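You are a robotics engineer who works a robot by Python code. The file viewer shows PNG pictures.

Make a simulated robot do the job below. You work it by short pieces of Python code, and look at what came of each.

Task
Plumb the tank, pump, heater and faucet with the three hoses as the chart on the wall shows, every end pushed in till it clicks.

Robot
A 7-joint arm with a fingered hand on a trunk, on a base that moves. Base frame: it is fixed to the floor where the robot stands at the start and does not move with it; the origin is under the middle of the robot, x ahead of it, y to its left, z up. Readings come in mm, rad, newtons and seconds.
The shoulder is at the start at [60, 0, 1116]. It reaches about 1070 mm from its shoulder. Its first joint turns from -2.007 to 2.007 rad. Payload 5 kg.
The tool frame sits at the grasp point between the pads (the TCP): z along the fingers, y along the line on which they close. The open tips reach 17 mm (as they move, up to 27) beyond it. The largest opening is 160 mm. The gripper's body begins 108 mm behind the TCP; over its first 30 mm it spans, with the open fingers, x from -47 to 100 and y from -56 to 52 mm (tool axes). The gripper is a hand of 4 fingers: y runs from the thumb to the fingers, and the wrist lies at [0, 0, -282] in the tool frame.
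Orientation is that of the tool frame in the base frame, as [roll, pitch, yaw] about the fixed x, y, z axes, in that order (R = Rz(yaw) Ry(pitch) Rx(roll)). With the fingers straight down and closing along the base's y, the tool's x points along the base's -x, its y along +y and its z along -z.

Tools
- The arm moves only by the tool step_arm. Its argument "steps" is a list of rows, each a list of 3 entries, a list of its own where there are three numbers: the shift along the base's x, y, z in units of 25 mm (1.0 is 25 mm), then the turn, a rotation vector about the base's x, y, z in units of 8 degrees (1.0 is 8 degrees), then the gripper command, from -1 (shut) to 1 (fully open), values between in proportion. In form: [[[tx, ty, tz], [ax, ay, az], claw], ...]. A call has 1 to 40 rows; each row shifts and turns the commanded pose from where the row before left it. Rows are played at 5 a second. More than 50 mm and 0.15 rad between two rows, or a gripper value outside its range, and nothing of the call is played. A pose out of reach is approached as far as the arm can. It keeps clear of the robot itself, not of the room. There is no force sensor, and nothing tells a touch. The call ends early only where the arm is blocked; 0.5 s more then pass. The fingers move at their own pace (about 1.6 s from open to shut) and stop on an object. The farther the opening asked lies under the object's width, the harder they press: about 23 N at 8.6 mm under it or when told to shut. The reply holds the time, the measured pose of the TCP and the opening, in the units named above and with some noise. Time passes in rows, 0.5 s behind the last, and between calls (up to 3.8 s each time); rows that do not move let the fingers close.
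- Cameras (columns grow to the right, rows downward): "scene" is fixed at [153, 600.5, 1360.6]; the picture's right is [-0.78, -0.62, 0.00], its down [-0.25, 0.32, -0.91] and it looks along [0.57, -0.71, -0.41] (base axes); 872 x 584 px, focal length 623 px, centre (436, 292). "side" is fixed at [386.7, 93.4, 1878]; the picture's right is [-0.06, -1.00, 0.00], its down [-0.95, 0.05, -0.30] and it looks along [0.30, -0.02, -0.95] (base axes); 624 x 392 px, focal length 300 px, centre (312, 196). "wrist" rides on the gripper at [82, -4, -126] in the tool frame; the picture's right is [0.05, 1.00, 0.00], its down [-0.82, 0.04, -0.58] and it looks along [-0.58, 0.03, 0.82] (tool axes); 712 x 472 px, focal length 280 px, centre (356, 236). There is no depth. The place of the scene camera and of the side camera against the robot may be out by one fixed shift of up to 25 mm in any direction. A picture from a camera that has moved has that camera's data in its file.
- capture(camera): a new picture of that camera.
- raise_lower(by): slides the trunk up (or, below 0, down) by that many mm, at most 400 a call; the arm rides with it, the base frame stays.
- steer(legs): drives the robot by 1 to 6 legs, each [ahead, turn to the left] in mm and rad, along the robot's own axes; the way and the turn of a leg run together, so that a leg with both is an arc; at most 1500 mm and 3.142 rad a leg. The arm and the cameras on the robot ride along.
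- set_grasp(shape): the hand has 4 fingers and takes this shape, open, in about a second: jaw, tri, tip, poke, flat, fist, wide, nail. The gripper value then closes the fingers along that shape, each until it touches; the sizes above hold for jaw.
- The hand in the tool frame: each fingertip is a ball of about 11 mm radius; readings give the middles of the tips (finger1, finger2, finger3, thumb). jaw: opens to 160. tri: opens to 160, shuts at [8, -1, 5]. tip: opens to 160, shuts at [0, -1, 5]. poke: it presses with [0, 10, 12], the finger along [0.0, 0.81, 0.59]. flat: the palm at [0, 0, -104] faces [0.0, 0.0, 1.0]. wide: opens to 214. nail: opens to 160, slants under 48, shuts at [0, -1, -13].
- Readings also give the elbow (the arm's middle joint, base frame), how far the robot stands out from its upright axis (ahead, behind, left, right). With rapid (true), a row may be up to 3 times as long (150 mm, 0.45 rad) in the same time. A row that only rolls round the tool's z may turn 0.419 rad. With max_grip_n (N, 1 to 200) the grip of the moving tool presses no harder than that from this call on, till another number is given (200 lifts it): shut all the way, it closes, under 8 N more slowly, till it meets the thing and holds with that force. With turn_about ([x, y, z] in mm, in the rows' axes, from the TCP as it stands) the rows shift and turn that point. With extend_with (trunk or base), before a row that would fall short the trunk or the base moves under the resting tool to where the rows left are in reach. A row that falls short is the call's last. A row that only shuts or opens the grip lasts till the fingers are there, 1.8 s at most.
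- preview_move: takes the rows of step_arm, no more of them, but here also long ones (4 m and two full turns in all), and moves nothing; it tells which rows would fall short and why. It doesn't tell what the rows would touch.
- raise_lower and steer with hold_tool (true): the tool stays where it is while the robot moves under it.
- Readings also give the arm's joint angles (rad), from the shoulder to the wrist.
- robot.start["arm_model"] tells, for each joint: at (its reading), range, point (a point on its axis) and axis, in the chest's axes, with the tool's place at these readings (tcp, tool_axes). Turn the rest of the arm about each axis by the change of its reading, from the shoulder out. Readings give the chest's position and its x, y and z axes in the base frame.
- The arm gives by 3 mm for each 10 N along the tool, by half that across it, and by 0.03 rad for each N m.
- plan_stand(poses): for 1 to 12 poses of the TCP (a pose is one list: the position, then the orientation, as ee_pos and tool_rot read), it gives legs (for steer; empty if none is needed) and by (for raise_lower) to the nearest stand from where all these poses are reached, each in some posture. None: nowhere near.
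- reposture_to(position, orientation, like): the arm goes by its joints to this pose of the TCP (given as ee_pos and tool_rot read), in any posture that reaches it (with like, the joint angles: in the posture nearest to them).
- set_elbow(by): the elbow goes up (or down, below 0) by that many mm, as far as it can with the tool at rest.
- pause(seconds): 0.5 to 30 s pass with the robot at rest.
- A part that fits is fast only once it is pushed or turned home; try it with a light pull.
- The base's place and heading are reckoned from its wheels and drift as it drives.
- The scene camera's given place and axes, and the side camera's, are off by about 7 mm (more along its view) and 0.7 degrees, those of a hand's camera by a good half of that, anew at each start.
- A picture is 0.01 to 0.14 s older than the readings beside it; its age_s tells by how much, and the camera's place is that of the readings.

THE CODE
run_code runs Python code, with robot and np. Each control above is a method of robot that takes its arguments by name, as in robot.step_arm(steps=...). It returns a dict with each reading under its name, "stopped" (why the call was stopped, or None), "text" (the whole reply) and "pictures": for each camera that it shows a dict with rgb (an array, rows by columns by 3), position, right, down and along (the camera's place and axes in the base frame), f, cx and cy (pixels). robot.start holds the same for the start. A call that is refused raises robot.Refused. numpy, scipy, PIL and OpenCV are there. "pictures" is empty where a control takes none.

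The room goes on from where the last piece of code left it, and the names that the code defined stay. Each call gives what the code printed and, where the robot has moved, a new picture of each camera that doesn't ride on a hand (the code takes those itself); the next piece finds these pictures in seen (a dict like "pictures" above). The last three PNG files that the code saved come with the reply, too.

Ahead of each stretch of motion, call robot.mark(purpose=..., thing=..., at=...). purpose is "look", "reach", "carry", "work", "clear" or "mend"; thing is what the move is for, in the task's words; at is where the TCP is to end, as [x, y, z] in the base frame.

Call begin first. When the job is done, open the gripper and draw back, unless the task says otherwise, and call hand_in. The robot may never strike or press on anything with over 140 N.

Request:
begin()

```text
The code runs in /workdir/runs/start0.
time_s: 0.0
ee_pos: [527.9, -137.2, 1215.8]
tool_rot: [3.14, 0.0, -3.142]
gripper_width: 160.0
shape: jaw
fingertips: [[30.0, 90.0, 6.9], [-0.1, 90.0, 7.4], [-30.2, 90.3, 7.0], [0.0, -92.5, 3.7]]
joint angles: [0.113, 0.14, -0.195, 1.524, -0.529, 1.787, -2.436]
elbow: [152.0, -17.3, 1494.3]
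trunk travel left (down, up): [-725.0, 265.0]
robot x, y, heading: [-1.3, 1.2, 0.001]
stands out: [594.0, 302.0, 345.0, 345.0]
chest position: [-0.7, 0.1, 1115.8]
chest axes: [[1.0, 0.0, 0.0], [0.0, 1.0, 0.0], [0.0, 0.0, 1.0]]
at 0 s; pictures: scene, side
```

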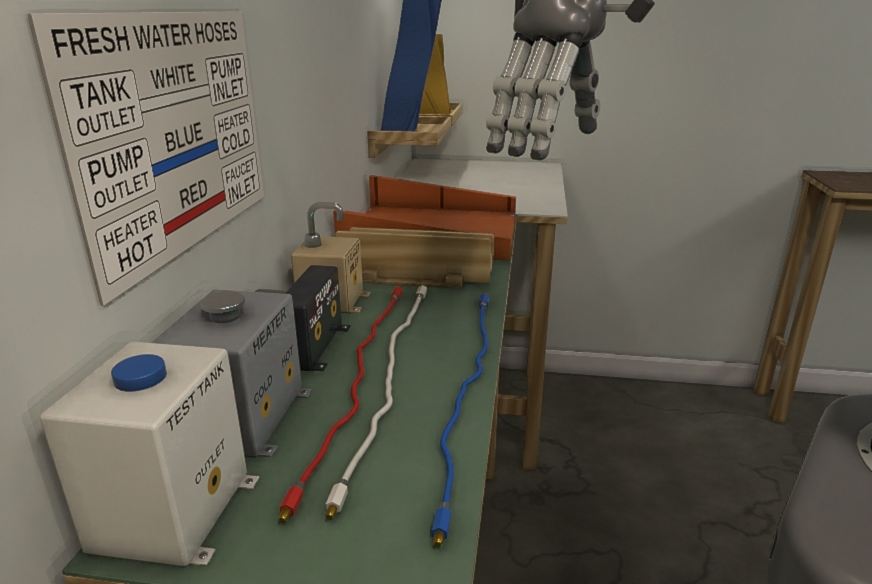

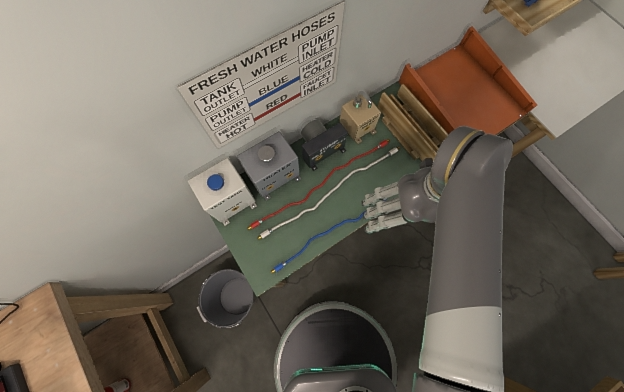

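```python
import numpy as np, cv2
from PIL import Image
np.set_printoptions(precision=3, suppress=True, linewidth=160)
s=robot.start
for k,v in s.items():
    if k not in('pictures','text'): print(k, v)
for c,p in s['pictures'].items():
    print(c,{k:(v if k!='rgb' else v.shape) for k,v in p.items()})
w=robot.capture(camera='wrist')
print(w['text'])
p=w['pictures']['wrist']
print({k:(v if k!='rgb' else v.shape) for k,v in p.items()})
Image.fromarray(p['rgb']).resize((1424,944),Image.LANCZOS).save('w0.png')
sc=s['pictures']['scene']['rgb']
Image.fromarray(sc[180:584,20:560]).resize((1620,1212),Image.LANCZOS).save('s0.png')
sd=s['pictures']['side']['rgb']
Image.fromarray(sd[60:320,170:470]).resize((1500,1300),Image.LANCZOS).save('d0.png')
```

```text
stopped None
time_s 0.0
ee_pos [527.9, -137.2, 1215.8]
tool_rot [3.14, 0.0, -3.142]
gripper_width 160.0
shape jaw
fingertips [[30.0, 90.0, 6.9], [-0.1, 90.0, 7.4], [-30.2, 90.3, 7.0], [0.0, -92.5, 3.7]]
joint angles [0.113, 0.14, -0.195, 1.524, -0.529, 1.787, -2.436]
elbow [152.0, -17.3, 1494.3]
trunk travel left (down, up) [-725.0, 265.0]
robot x, y, heading [-1.3, 1.2, 0.001]
stands out [594.0, 302.0, 345.0, 345.0]
chest position [-0.7, 0.1, 1115.8]
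chest axes [[1.0, 0.0, 0.0], [0.0, 1.0, 0.0], [0.0, 0.0, 1.0]]
arm_model {'at': [0.11362, 0.1391, -0.1946, 1.52385, -0.52936, 1.78669, -2.43596], 'range': [[-1.95477, 1.95477], [-0.31416, 2.70526], [-2.56563, 2.56563], [0.03491, 2.56563], [-2.86234, 2.86234], [-2.86234, 2.86234], [-3.00197, 3.00197]], 'point': [[60.0, 0.0, -99.9], [60.0, 0.0, 0.1], [75.9, -1.8, 115.0], [150.5, -18.1, 377.8], [273.6, -56.2, 406.0], [527.2, -137.2, 382.1], [527.2, -137.2, 312.1]], 'axis': [[0.0, 0.0, -1.0], [0.1134, 0.9935, 0.0], [0.1377, -0.0157, 0.9904], [0.3016, 0.9531, -0.0268], [0.9489, -0.3028, -0.0894], [0.6592, 0.5616, -0.5001], [0.0001, 0.0, -1.0]], 'slides': [False, False, False, False, False, False, False], 'tcp': [527.3, -137.2, 100.3], 'tool_axes': [[-1.0, 0.0001, -0.0001], [0.0001, 1.0, 0.0], [0.0001, 0.0, -1.0]]}
scene {'position': array([ 153. ,  600.5, 1360.6]), 'right': array([-0.782, -0.624,  0.   ]), 'down': array([-0.255,  0.32 , -0.913]), 'along': array([ 0.569, -0.714, -0.409]), 'f': 622.8, 'cx': 436.0, 'cy': 292.0, 'age_s': 0.07, 'rgb': (584, 872, 3)}
wrist {'position': array([ 445. , -142.2, 1340.7]), 'right': array([-0.052,  0.999,  0.   ]), 'down': array([0.816, 0.042, 0.577]), 'along': array([ 0.576,  0.03 , -0.817]), 'f': 279.9, 'cx': 356.0, 'cy': 236.0, 'age_s': 0.028, 'rgb': (472, 712, 3)}
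side {'position': array([ 386.7,   93.4, 1878. ]), 'right': array([-0.056, -0.998,  0.   ]), 'down': array([-0.953,  0.054, -0.297]), 'along': array([ 0.297, -0.017, -0.955]), 'f': 300.0, 'cx': 312.0, 'cy': 196.0, 'age_s': 0.066, 'rgb': (392, 624, 3)}
taken
{'position': array([ 445. , -142.2, 1340.7]), 'right': array([-0.052,  0.999,  0.   ]), 'down': array([0.816, 0.042, 0.577]), 'along': array([ 0.576,  0.03 , -0.817]), 'f': 279.9, 'cx': 356.0, 'cy': 236.0, 'age_s': 0.028, 'rgb': (472, 712, 3)}
at 0 s; pictures: w0.png, s0.png, d0.png
```

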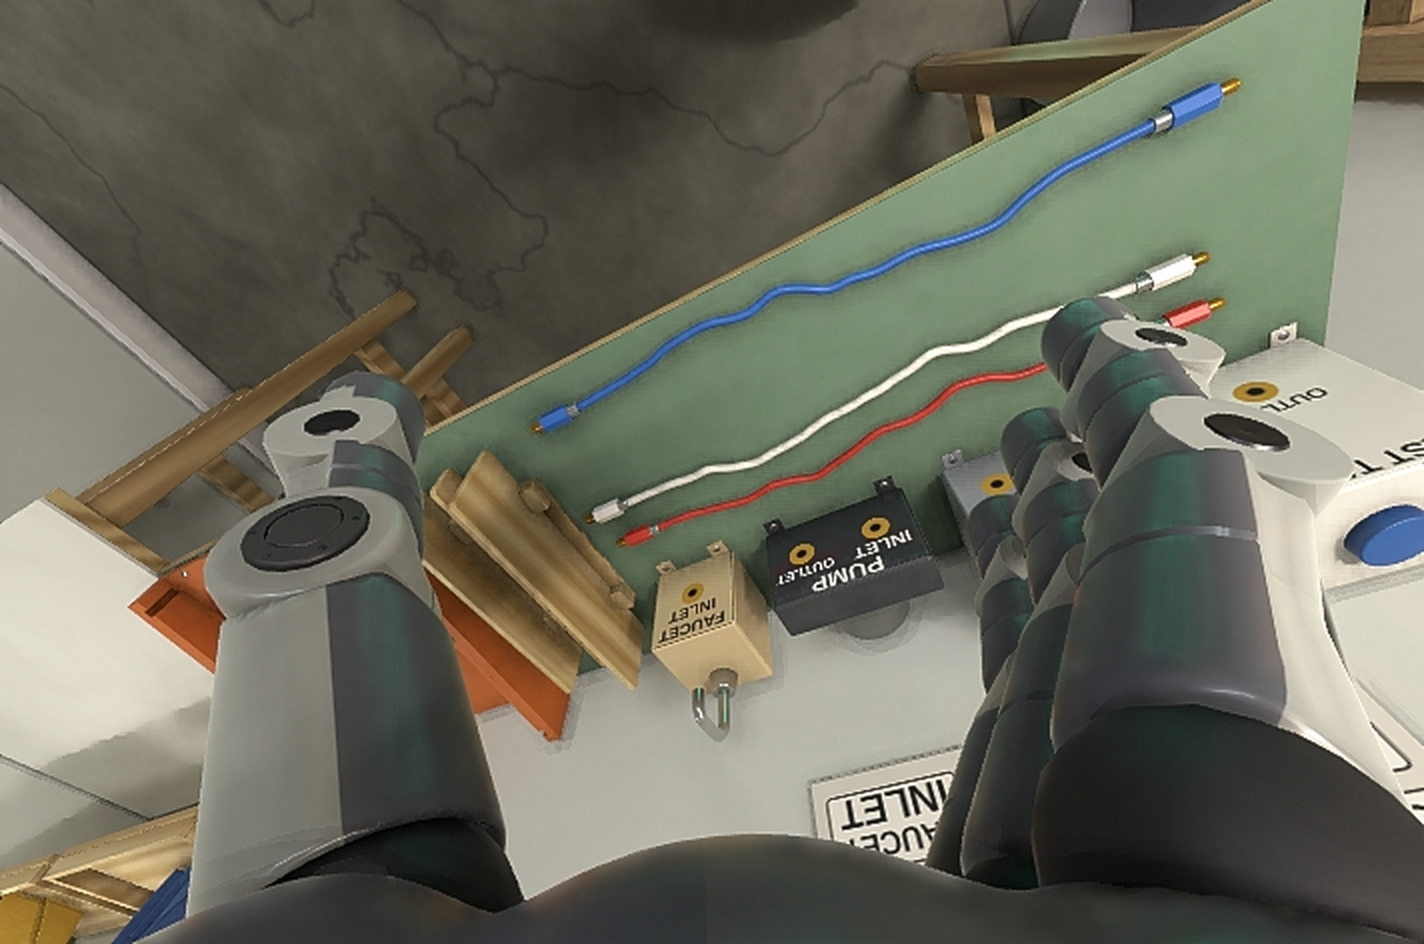

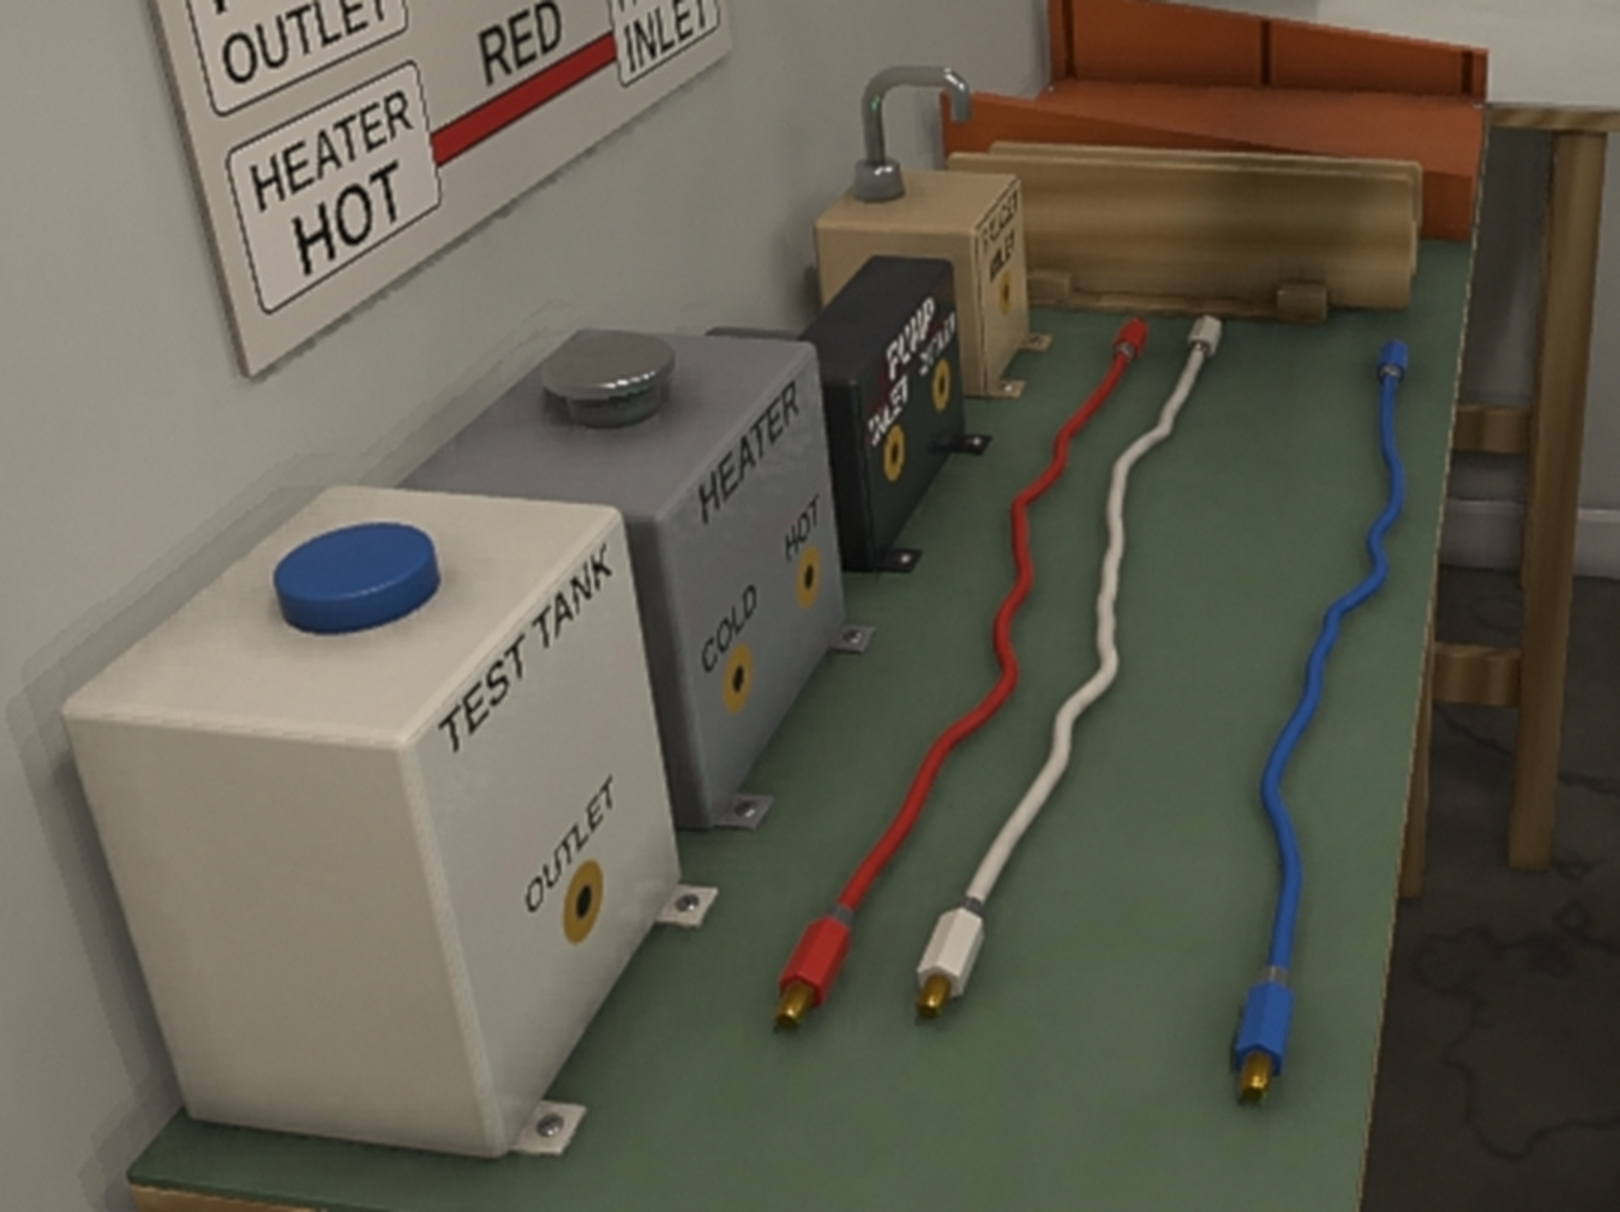

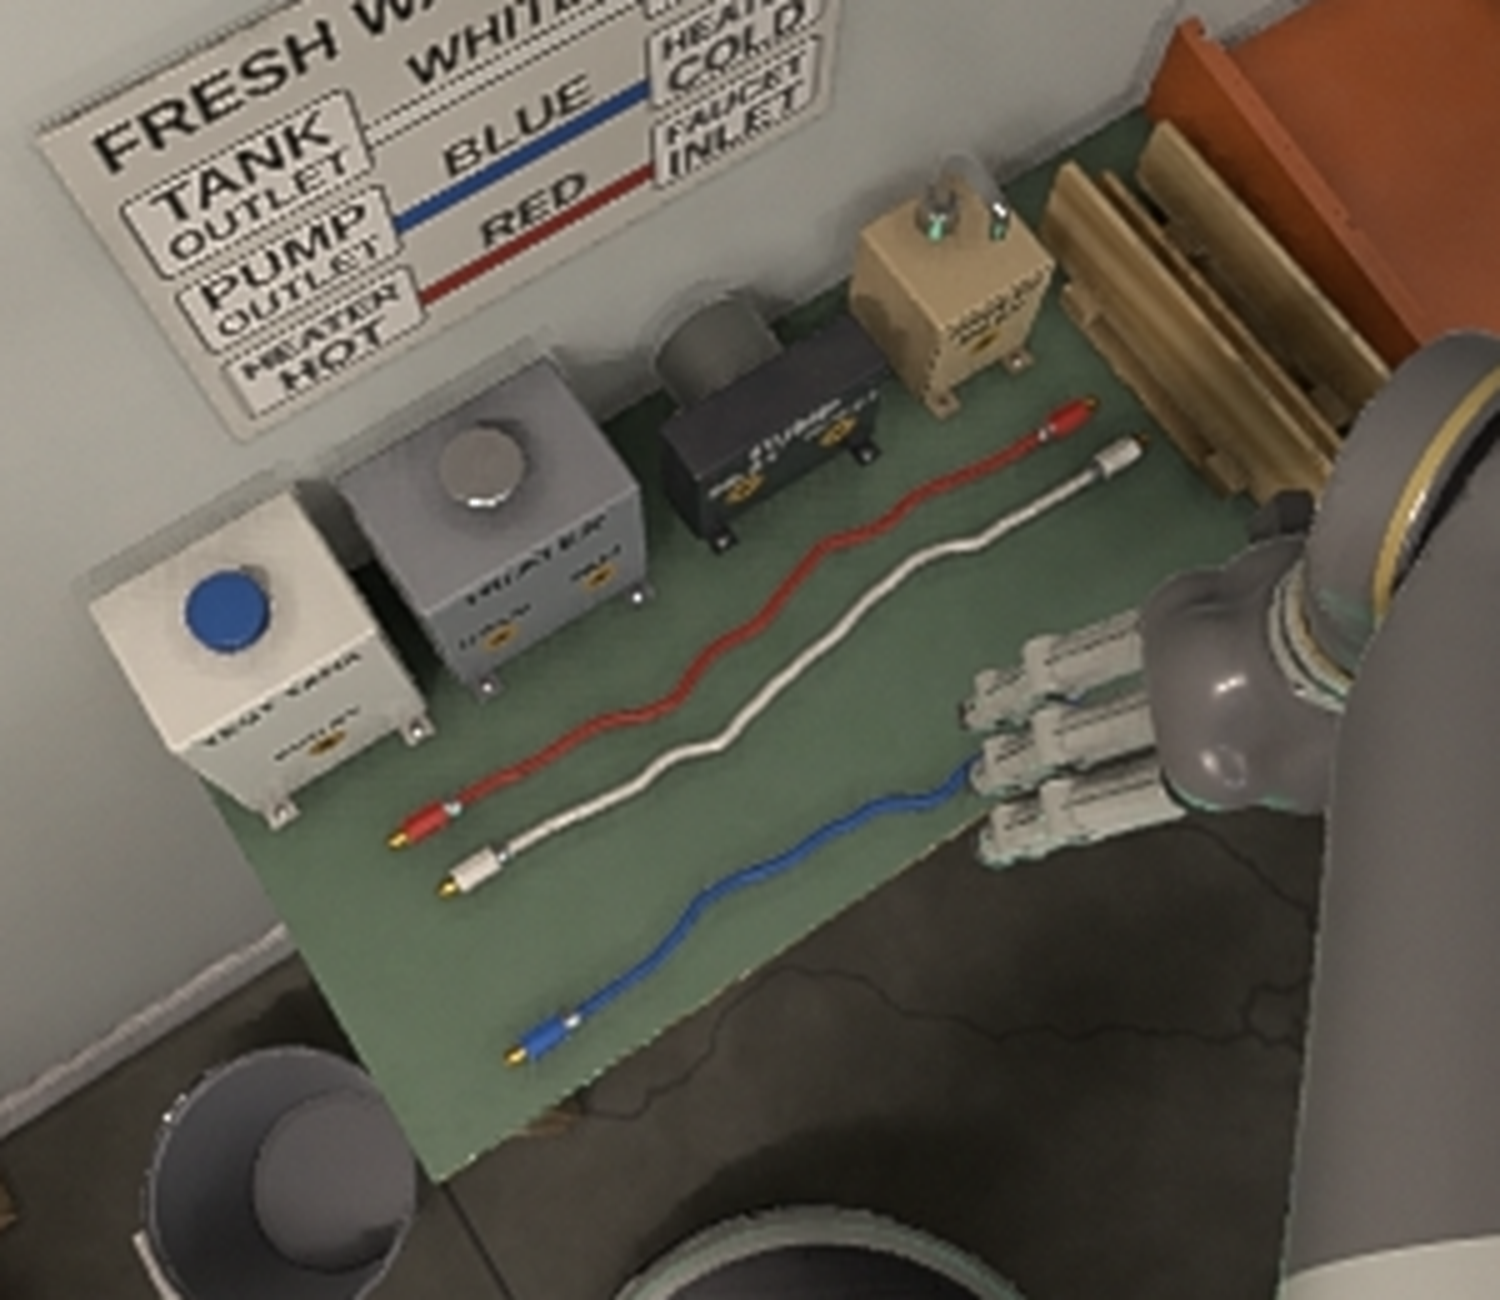

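```python
from scipy.spatial.transform import Rotation as Rot
from scipy.optimize import least_squares
import pickle
def grab(cam,n=6):
    ps=[robot.capture(camera=cam)['pictures'][cam] for i in range(n)]
    p=dict(ps[0]); p['rgb']=np.mean([q['rgb'].astype(float) for q in ps],0).round().astype(np.uint8)
    for k in ['position','right','down','along']: p[k]=np.mean([np.array(q[k],float) for q in ps],0)
    return p
P0={c:grab(c) for c in ['scene','side','wrist']}
def crops(p,pts,name,r=20,z=8,cols=5,marks=None):
    im=p['rgb'] if isinstance(p,dict) else p
    pad=cv2.copyMakeBorder(im,200,200,200,200,cv2.BORDER_CONSTANT)
    tiles=[]
    for i,(x,y) in enumerate(pts):
        x=int(round(x));y=int(round(y))
        t=cv2.resize(pad[y-r+200:y+r+200,x-r+200:x+r+200],None,fx=z,fy=z,interpolation=cv2.INTER_CUBIC).copy()
        for g in range(-r,r+1):
            if (x+g)%10==0:
                cv2.line(t,((g+r)*z,0),((g+r)*z,8),(255,255,0),1); cv2.putText(t,str(x+g),((g+r)*z-12,20),0,0.38,(255,255,0),1)
            if (y+g)%10==0:
                cv2.line(t,(0,(g+r)*z),(8,(g+r)*z),(255,255,0),1); cv2.putText(t,str(y+g),(10,(g+r)*z+4),0,0.38,(255,255,0),1)
        if marks is not None:
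            for m in marks:
                cv2.drawMarker(t,(int(round((m[0]-x+r)*z)),int(round((m[1]-y+r)*z))),(255,0,255),cv2.MARKER_CROSS,9,1)
        tiles.append(t)
    while len(tiles)%cols and len(tiles)>cols: tiles.append(np.zeros_like(tiles[0]))
    rows=[np.hstack(tiles[i:i+cols]) for i in range(0,len(tiles),cols)]
    Image.fromarray(np.vstack(rows)).save(name)
def ray(p,uv):
    d=np.array(p['along'])+np.array(p['right'])*(uv[0]-p['cx'])/p['f']+np.array(p['down'])*(uv[1]-p['cy'])/p['f']
    return np.array(p['position'],float),d/np.linalg.norm(d)
def proj(p,X):
    d=np.asarray(X,float)-p['position']
    return np.stack([p['cx']+p['f']*(d@p['right'])/(d@p['along']),p['cy']+p['f']*(d@p['down'])/(d@p['along'])],-1)
def tri(obs):
    A=np.zeros((3,3));b=np.zeros(3)
    for p,uv in obs:
        o,d=ray(p,uv);M=np.eye(3)-np.outer(d,d);A+=M;b+=M@o
    X=np.linalg.solve(A,b)
    return X,[proj(p,X)-uv for p,uv in obs]
def onz(p,uv,z):
    o,d=ray(p,uv);return o+d*(z-o[2])/d[2]
S=lambda x,y:np.array([20+x/3,180+y/3]); D=lambda x,y:np.array([170+x/5,60+y/5]); W=lambda x,y:np.array([x/2,y/2])
obs0={
'tank':dict(scene=S(583,902),side=D(326,742),wrist=W(1256,391)),
'cold':dict(scene=S(738,679),side=D(501,636)),
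'hot':dict(scene=S(808,577),side=D(599,577),wrist=W(996,484)),
'pin':dict(scene=S(894,454),side=D(744,489),wrist=W(875,527)),
'pout':dict(scene=S(941,385),side=D(838,431),wrist=W(801,553)),
'fau':dict(scene=S(1006,292),side=D(985,341),wrist=W(693,593)),
's1':dict(scene=S(549,1125),side=D(279,811),wrist=W(1283,334)),
's2':dict(scene=S(687,904),side=D(417,730)),
's3':dict(scene=S(747,808),side=D(487,686)),
's4':dict(scene=S(853,636),side=D(637,597),wrist=W(952,459)),
's5':dict(scene=S(903,557),side=D(722,541),wrist=W(884,484)),
's6':dict(scene=S(975,441),side=D(867,454),wrist=W(773,526)),
's7':dict(scene=S(1010,386),side=D(943,403),wrist=W(716,548)),
's8':dict(scene=S(1037,341),side=D(1018,361),wrist=W(663,567)),
'bL':dict(scene=S(1263,1025),side=D(545,1038),wrist=W(1195,104)),
'wL':dict(scene=S(951,950),side=D(477,870),wrist=W(1170,271)),
'rL':dict(scene=S(816,960),side=D(426,823),wrist=W(1188,315)),
'bR':dict(scene=S(1393,355),wrist=W(553,418)),
'wR':dict(scene=S(1206,334),side=D(1119,456),wrist=W(607,512)),
'rR':dict(scene=S(1132,335),side=D(1070,417),wrist=W(637,537)),
}
for k,o in obs0.items():
    X,e=tri([(P0[c],uv) for c,uv in o.items()]);print(k,X,np.array(e).ravel())
for c in P0:
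    pts=[o[c] for o in obs0.values() if c in o]
    crops(P0[c],pts,c+'_c.png',r=16,z=9,marks=pts)
```

```text
tank [652.878 338.792 908.621] [ 5.548  2.538 -1.166  1.808 -2.326  6.259]
cold [729.319 218.634 907.284] [ 1.59   0.367 -0.391 -0.426]
hot [762.669 150.835 907.547] [ 3.361  3.116 -0.518  1.195 -0.432  4.983]
pin [823.671  45.812 907.056] [ 2.551  3.11  -0.313  1.107 -0.182  4.68 ]
pout [864.868 -24.749 906.932] [ 2.188  3.294 -0.114  1.121 -0.01   4.776]
fau [ 930.207 -138.225  908.465] [1.332 2.978 0.165 1.069 0.04  4.268]
s1 [618.592 381.473 861.244] [ 6.503  2.907 -0.97   1.758 -2.09   6.606]
s2 [680.348 285.669 859.267] [ 2.655  0.526 -0.603 -0.633]
s3 [709.132 235.369 860.47 ] [ 1.929  0.409 -0.454 -0.5  ]
s4 [765.405 125.886 861.209] [ 3.894  3.352 -0.305  0.728  0.188  4.51 ]
s5 [803.202  62.096 860.872] [ 2.824  3.131 -0.274  1.328 -0.222  5.018]
s6 [867.834 -50.349 860.892] [ 2.367  3.074 -0.124  1.039  0.017  4.478]
s7 [ 905.055 -112.864  861.236] [1.19  2.959 0.39  1.34  0.226 4.441]
s8 [ 940.46  -174.226  859.192] [1.851 3.075 0.409 0.799 0.594 4.045]
bL [455.238 200.607 868.807] [ 7.339  1.072 -0.873  1.757 -3.417 10.063]
wL [568.62  244.539 868.117] [ 6.288  2.109 -0.997  1.771 -2.378  7.573]
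rL [603.443 279.422 868.259] [ 6.179  2.267 -1.116  1.623 -2.223  6.671]
bR [ 728.537 -277.642  874.681] [4.38  2.313 1.65  4.482]
wR [ 850.958 -236.272  868.328] [1.53  2.658 0.275 1.326 0.228 4.721]
rR [ 885.159 -204.019  869.015] [1.672 2.836 0.245 1.125 0.252 4.468]
at 0 s; pictures: scene_c.png, side_c.png, wrist_c.png
```

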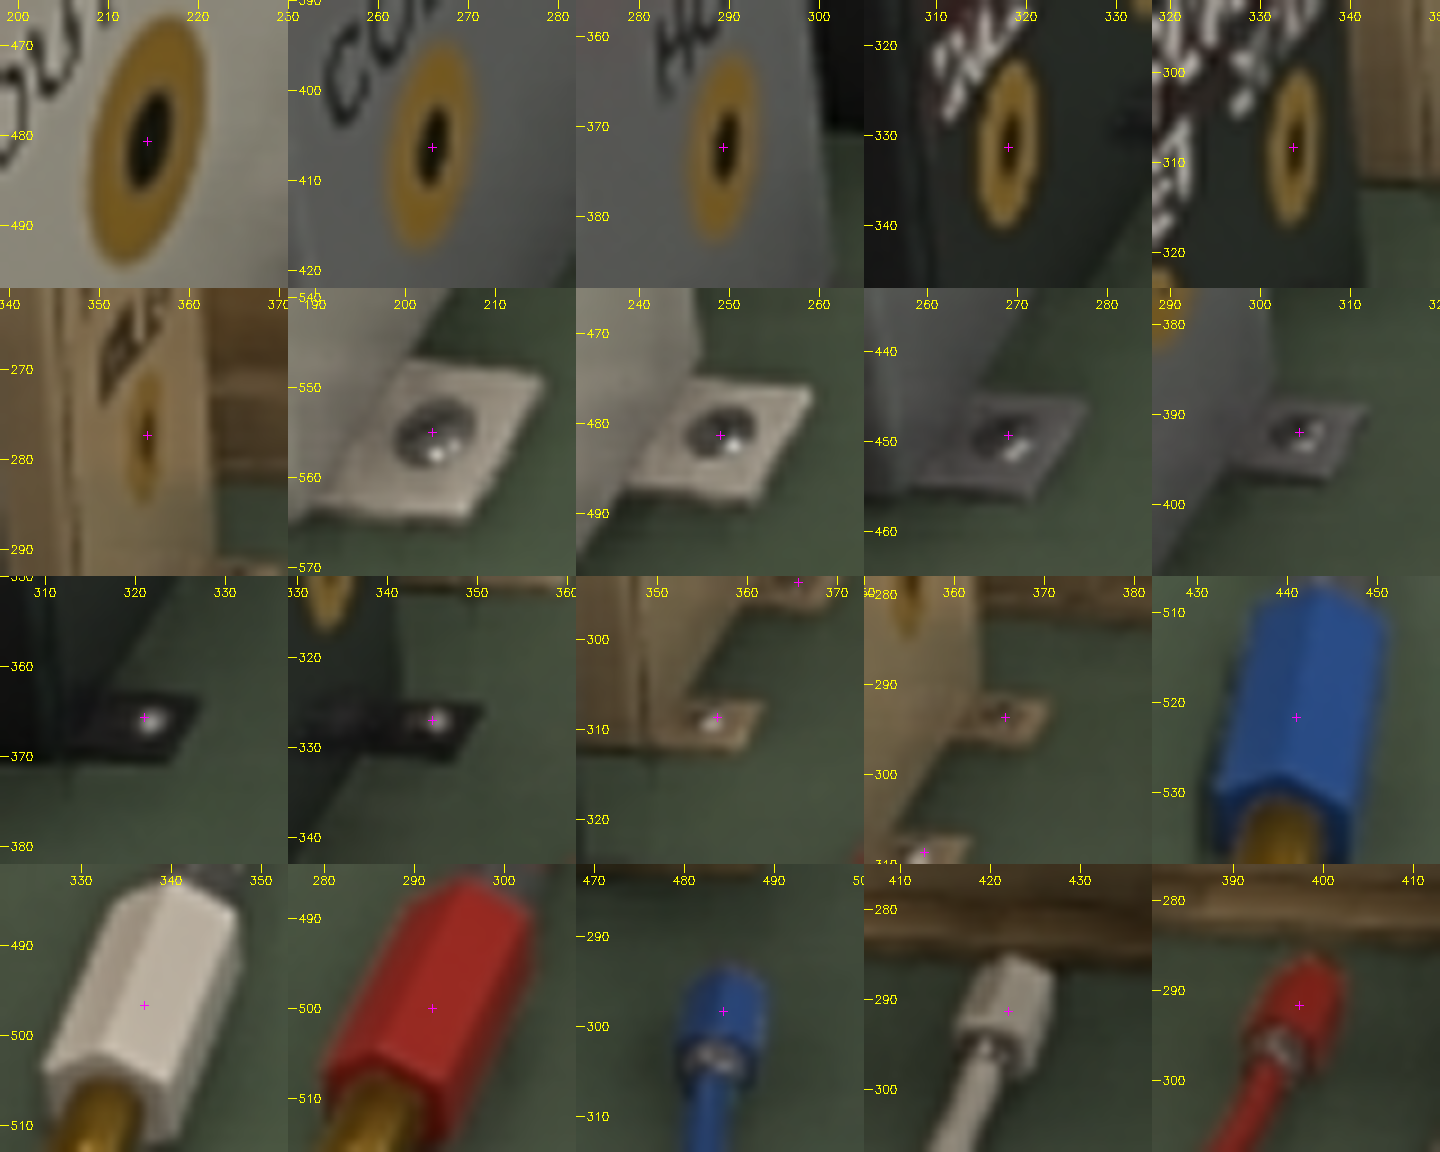

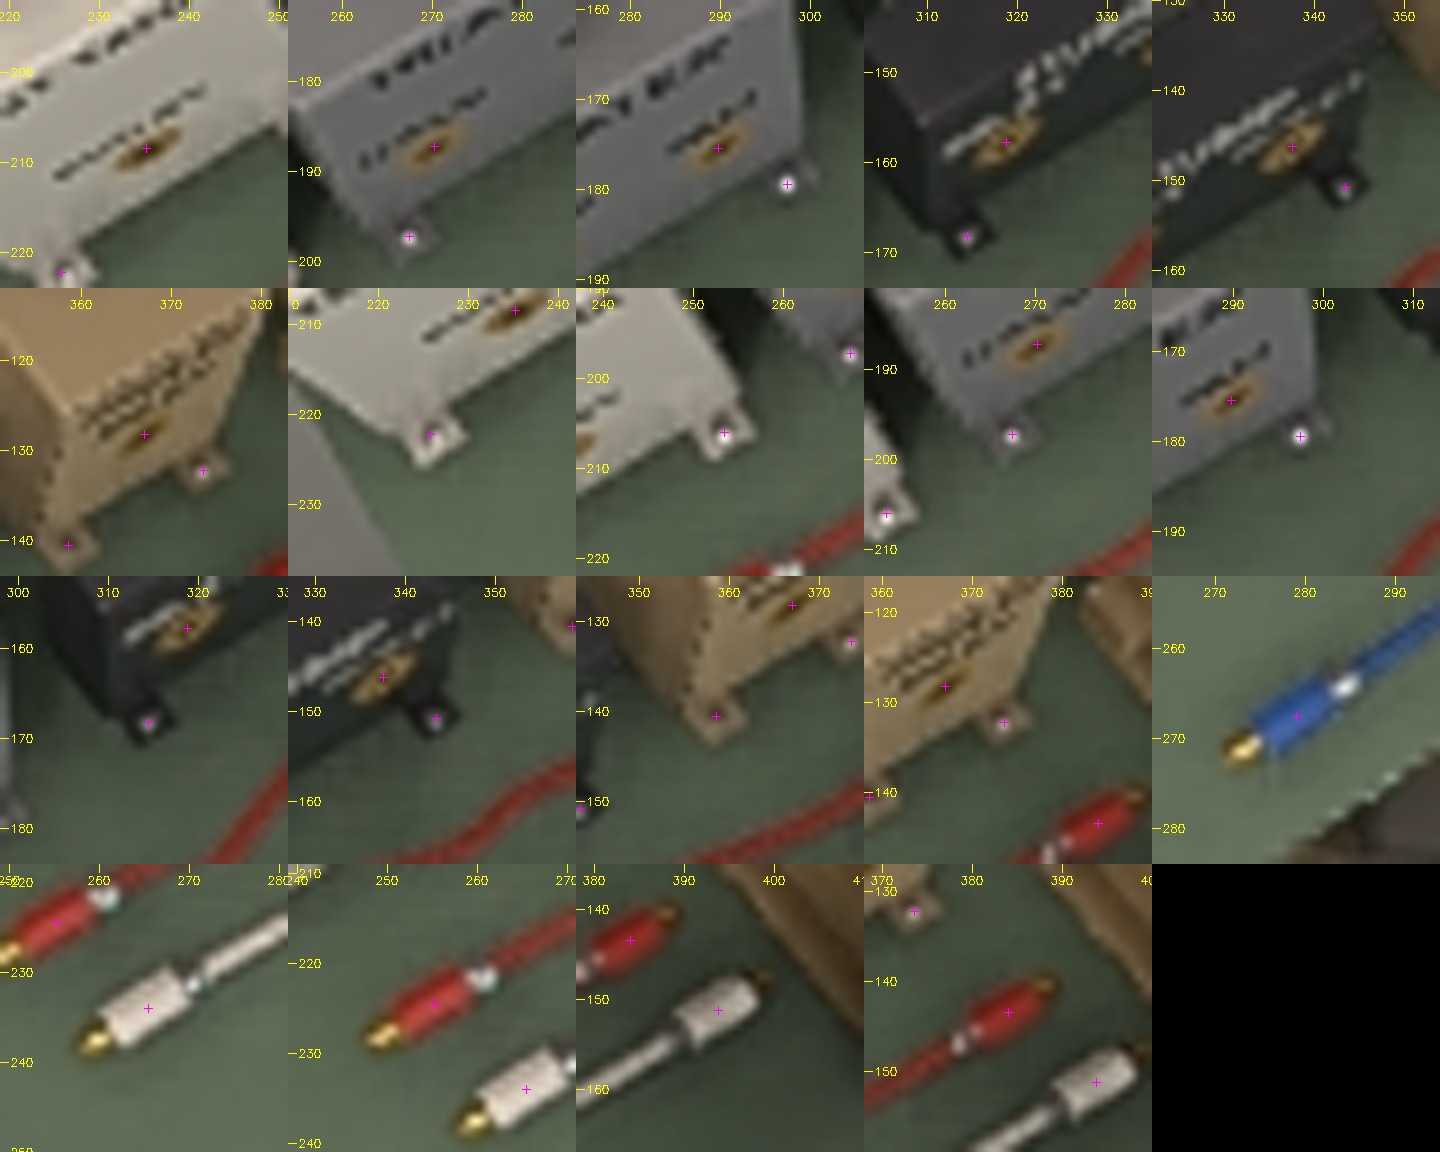

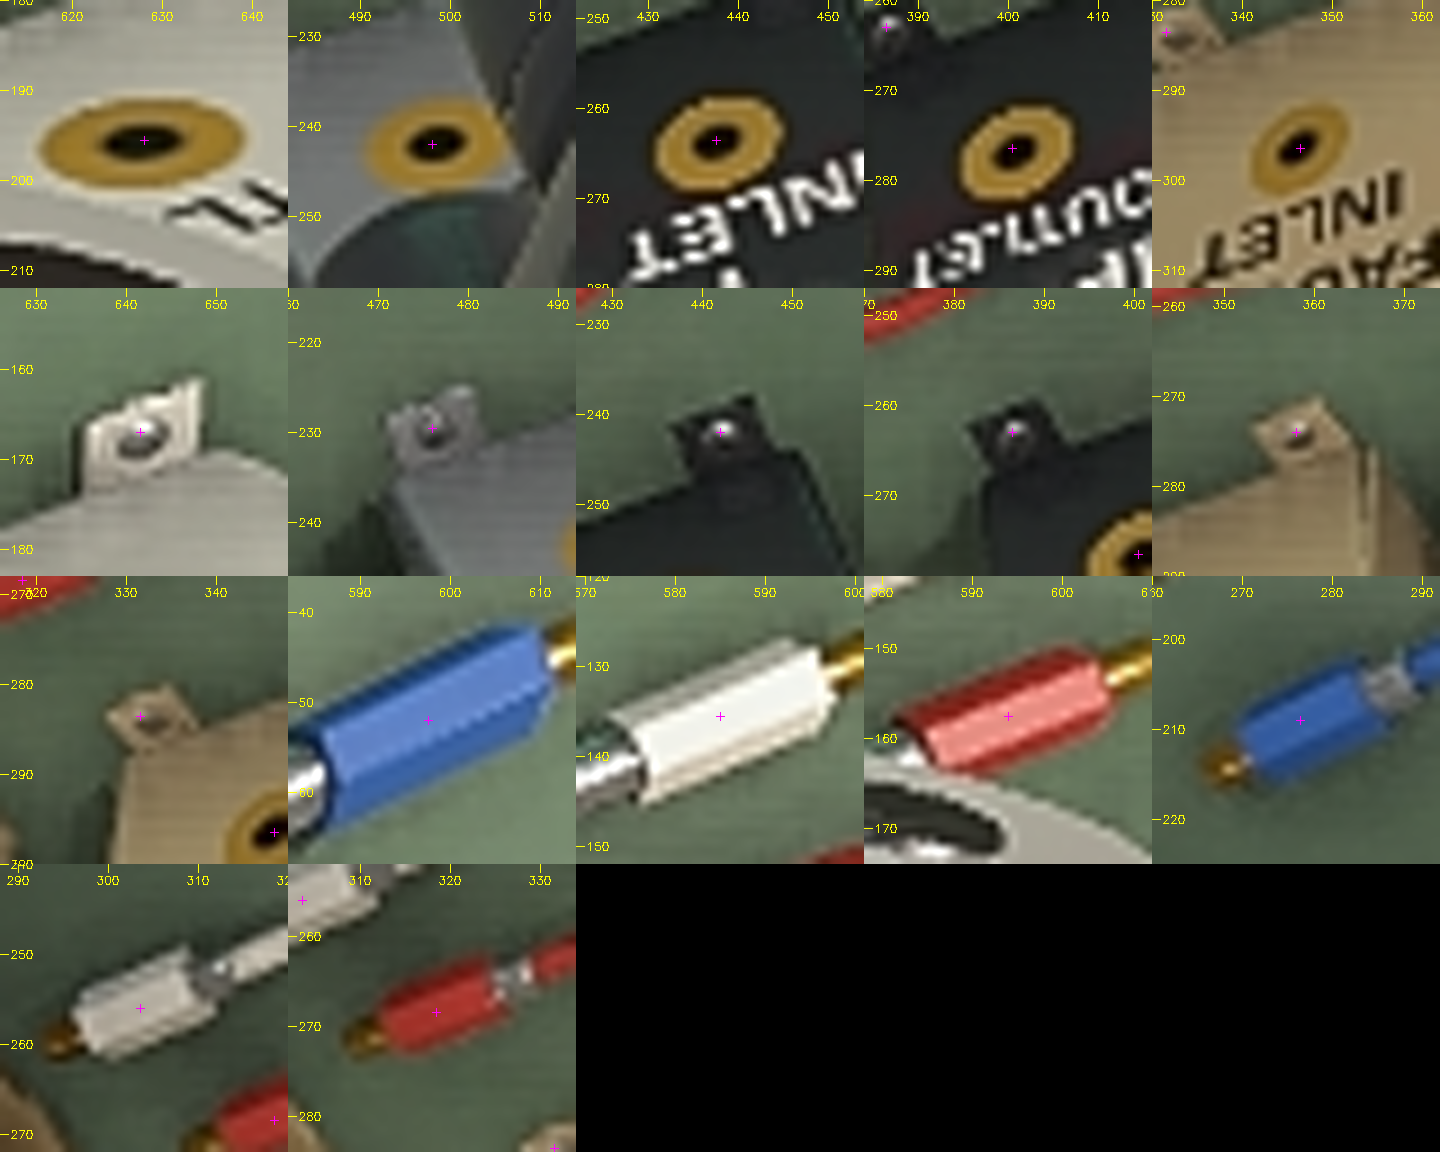

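```python
r=robot.capture(camera='wrist'); print({k:v for k,v in r.items() if k!='pictures'})
ps=[robot.capture(camera='wrist')['pictures']['wrist'] for i in range(5)]
print(np.array([np.r_[p['position'],p['along']*1000,p['right']*1000] for p in ps]))
print(s['text'][:1500])
print([m for m in dir(robot) if not m.startswith('_')])
def zoom(p,x0,y0,x1,y1,z,name=None,marks=None,step=10,lines=None,gain=1.0):
    im=p['rgb'] if isinstance(p,dict) else p
    x0,y0,x1,y1=[int(v) for v in (x0,y0,x1,y1)]
    pad=cv2.copyMakeBorder(im,400,400,400,400,cv2.BORDER_CONSTANT)
    t=cv2.resize(pad[y0+400:y1+400,x0+400:x1+400],None,fx=z,fy=z,interpolation=cv2.INTER_CUBIC)
    t=np.clip(t.astype(float)*gain,0,255).astype(np.uint8).copy()
    for x in range(x0,x1):
        if x%step==0: cv2.line(t,((x-x0)*z,0),((x-x0)*z,8),(255,255,0),1); cv2.putText(t,str(x),((x-x0)*z-12,20),0,0.38,(255,255,0),1)
    for y in range(y0,y1):
        if y%step==0: cv2.line(t,(0,(y-y0)*z),(8,(y-y0)*z),(255,255,0),1); cv2.putText(t,str(y),(10,(y-y0)*z+4),0,0.38,(255,255,0),1)
    if marks is not None:
        for m in marks: cv2.drawMarker(t,(int(round((m[0]-x0)*z)),int(round((m[1]-y0)*z))),(255,0,255),cv2.MARKER_CROSS,9,1)
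    if lines is not None:
        for L in lines:
            q=np.round(((np.asarray(L)-[x0,y0])*z-0.5)*16).astype(np.int32)
            cv2.polylines(t,[q],False,(0,255,255),1,cv2.LINE_AA,4)
    if name: Image.fromarray(t).save(name)
    return t
zoom(P0['wrist'],560,30,640,175,10,'a.png')
zoom(P0['scene'],270,470,360,530,14,'b.png',gain=1.3)
zoom(P0['scene'],470,0,680,180,6,'c.png',gain=1.3)
```

```text
{'stopped': None, 'text': 'taken', 'taken': ''}
[[ 445.  -142.2 1340.7  576.3   30.2 -816.7  -51.9  998.7    0.4]
 [ 445.  -142.2 1340.7  576.3   30.2 -816.7  -51.9  998.7    0.4]
 [ 445.  -142.2 1340.7  576.3   30.2 -816.7  -51.9  998.7    0.4]
 [ 445.  -142.2 1340.7  576.3   30.2 -816.7  -51.9  998.7    0.4]
 [ 445.  -142.2 1340.7  576.3   30.2 -816.7  -51.9  998.7    0.4]]
time_s: 0.0
ee_pos: [527.9, -137.2, 1215.8]
tool_rot: [3.14, 0.0, -3.142]
gripper_width: 160.0
shape: jaw
fingertips: [[30.0, 90.0, 6.9], [-0.1, 90.0, 7.4], [-30.2, 90.3, 7.0], [0.0, -92.5, 3.7]]
joint angles: [0.113, 0.14, -0.195, 1.524, -0.529, 1.787, -2.436]
elbow: [152.0, -17.3, 1494.3]
trunk travel left (down, up): [-725.0, 265.0]
robot x, y, heading: [-1.3, 1.2, 0.001]
stands out: [594.0, 302.0, 345.0, 345.0]
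chest position: [-0.7, 0.1, 1115.8]
chest axes: [[1.0, 0.0, 0.0], [0.0, 1.0, 0.0], [0.0, 0.0, 1.0]]
['Refused', 'start']
at 0 s; pictures: a.png, b.png, c.png
```

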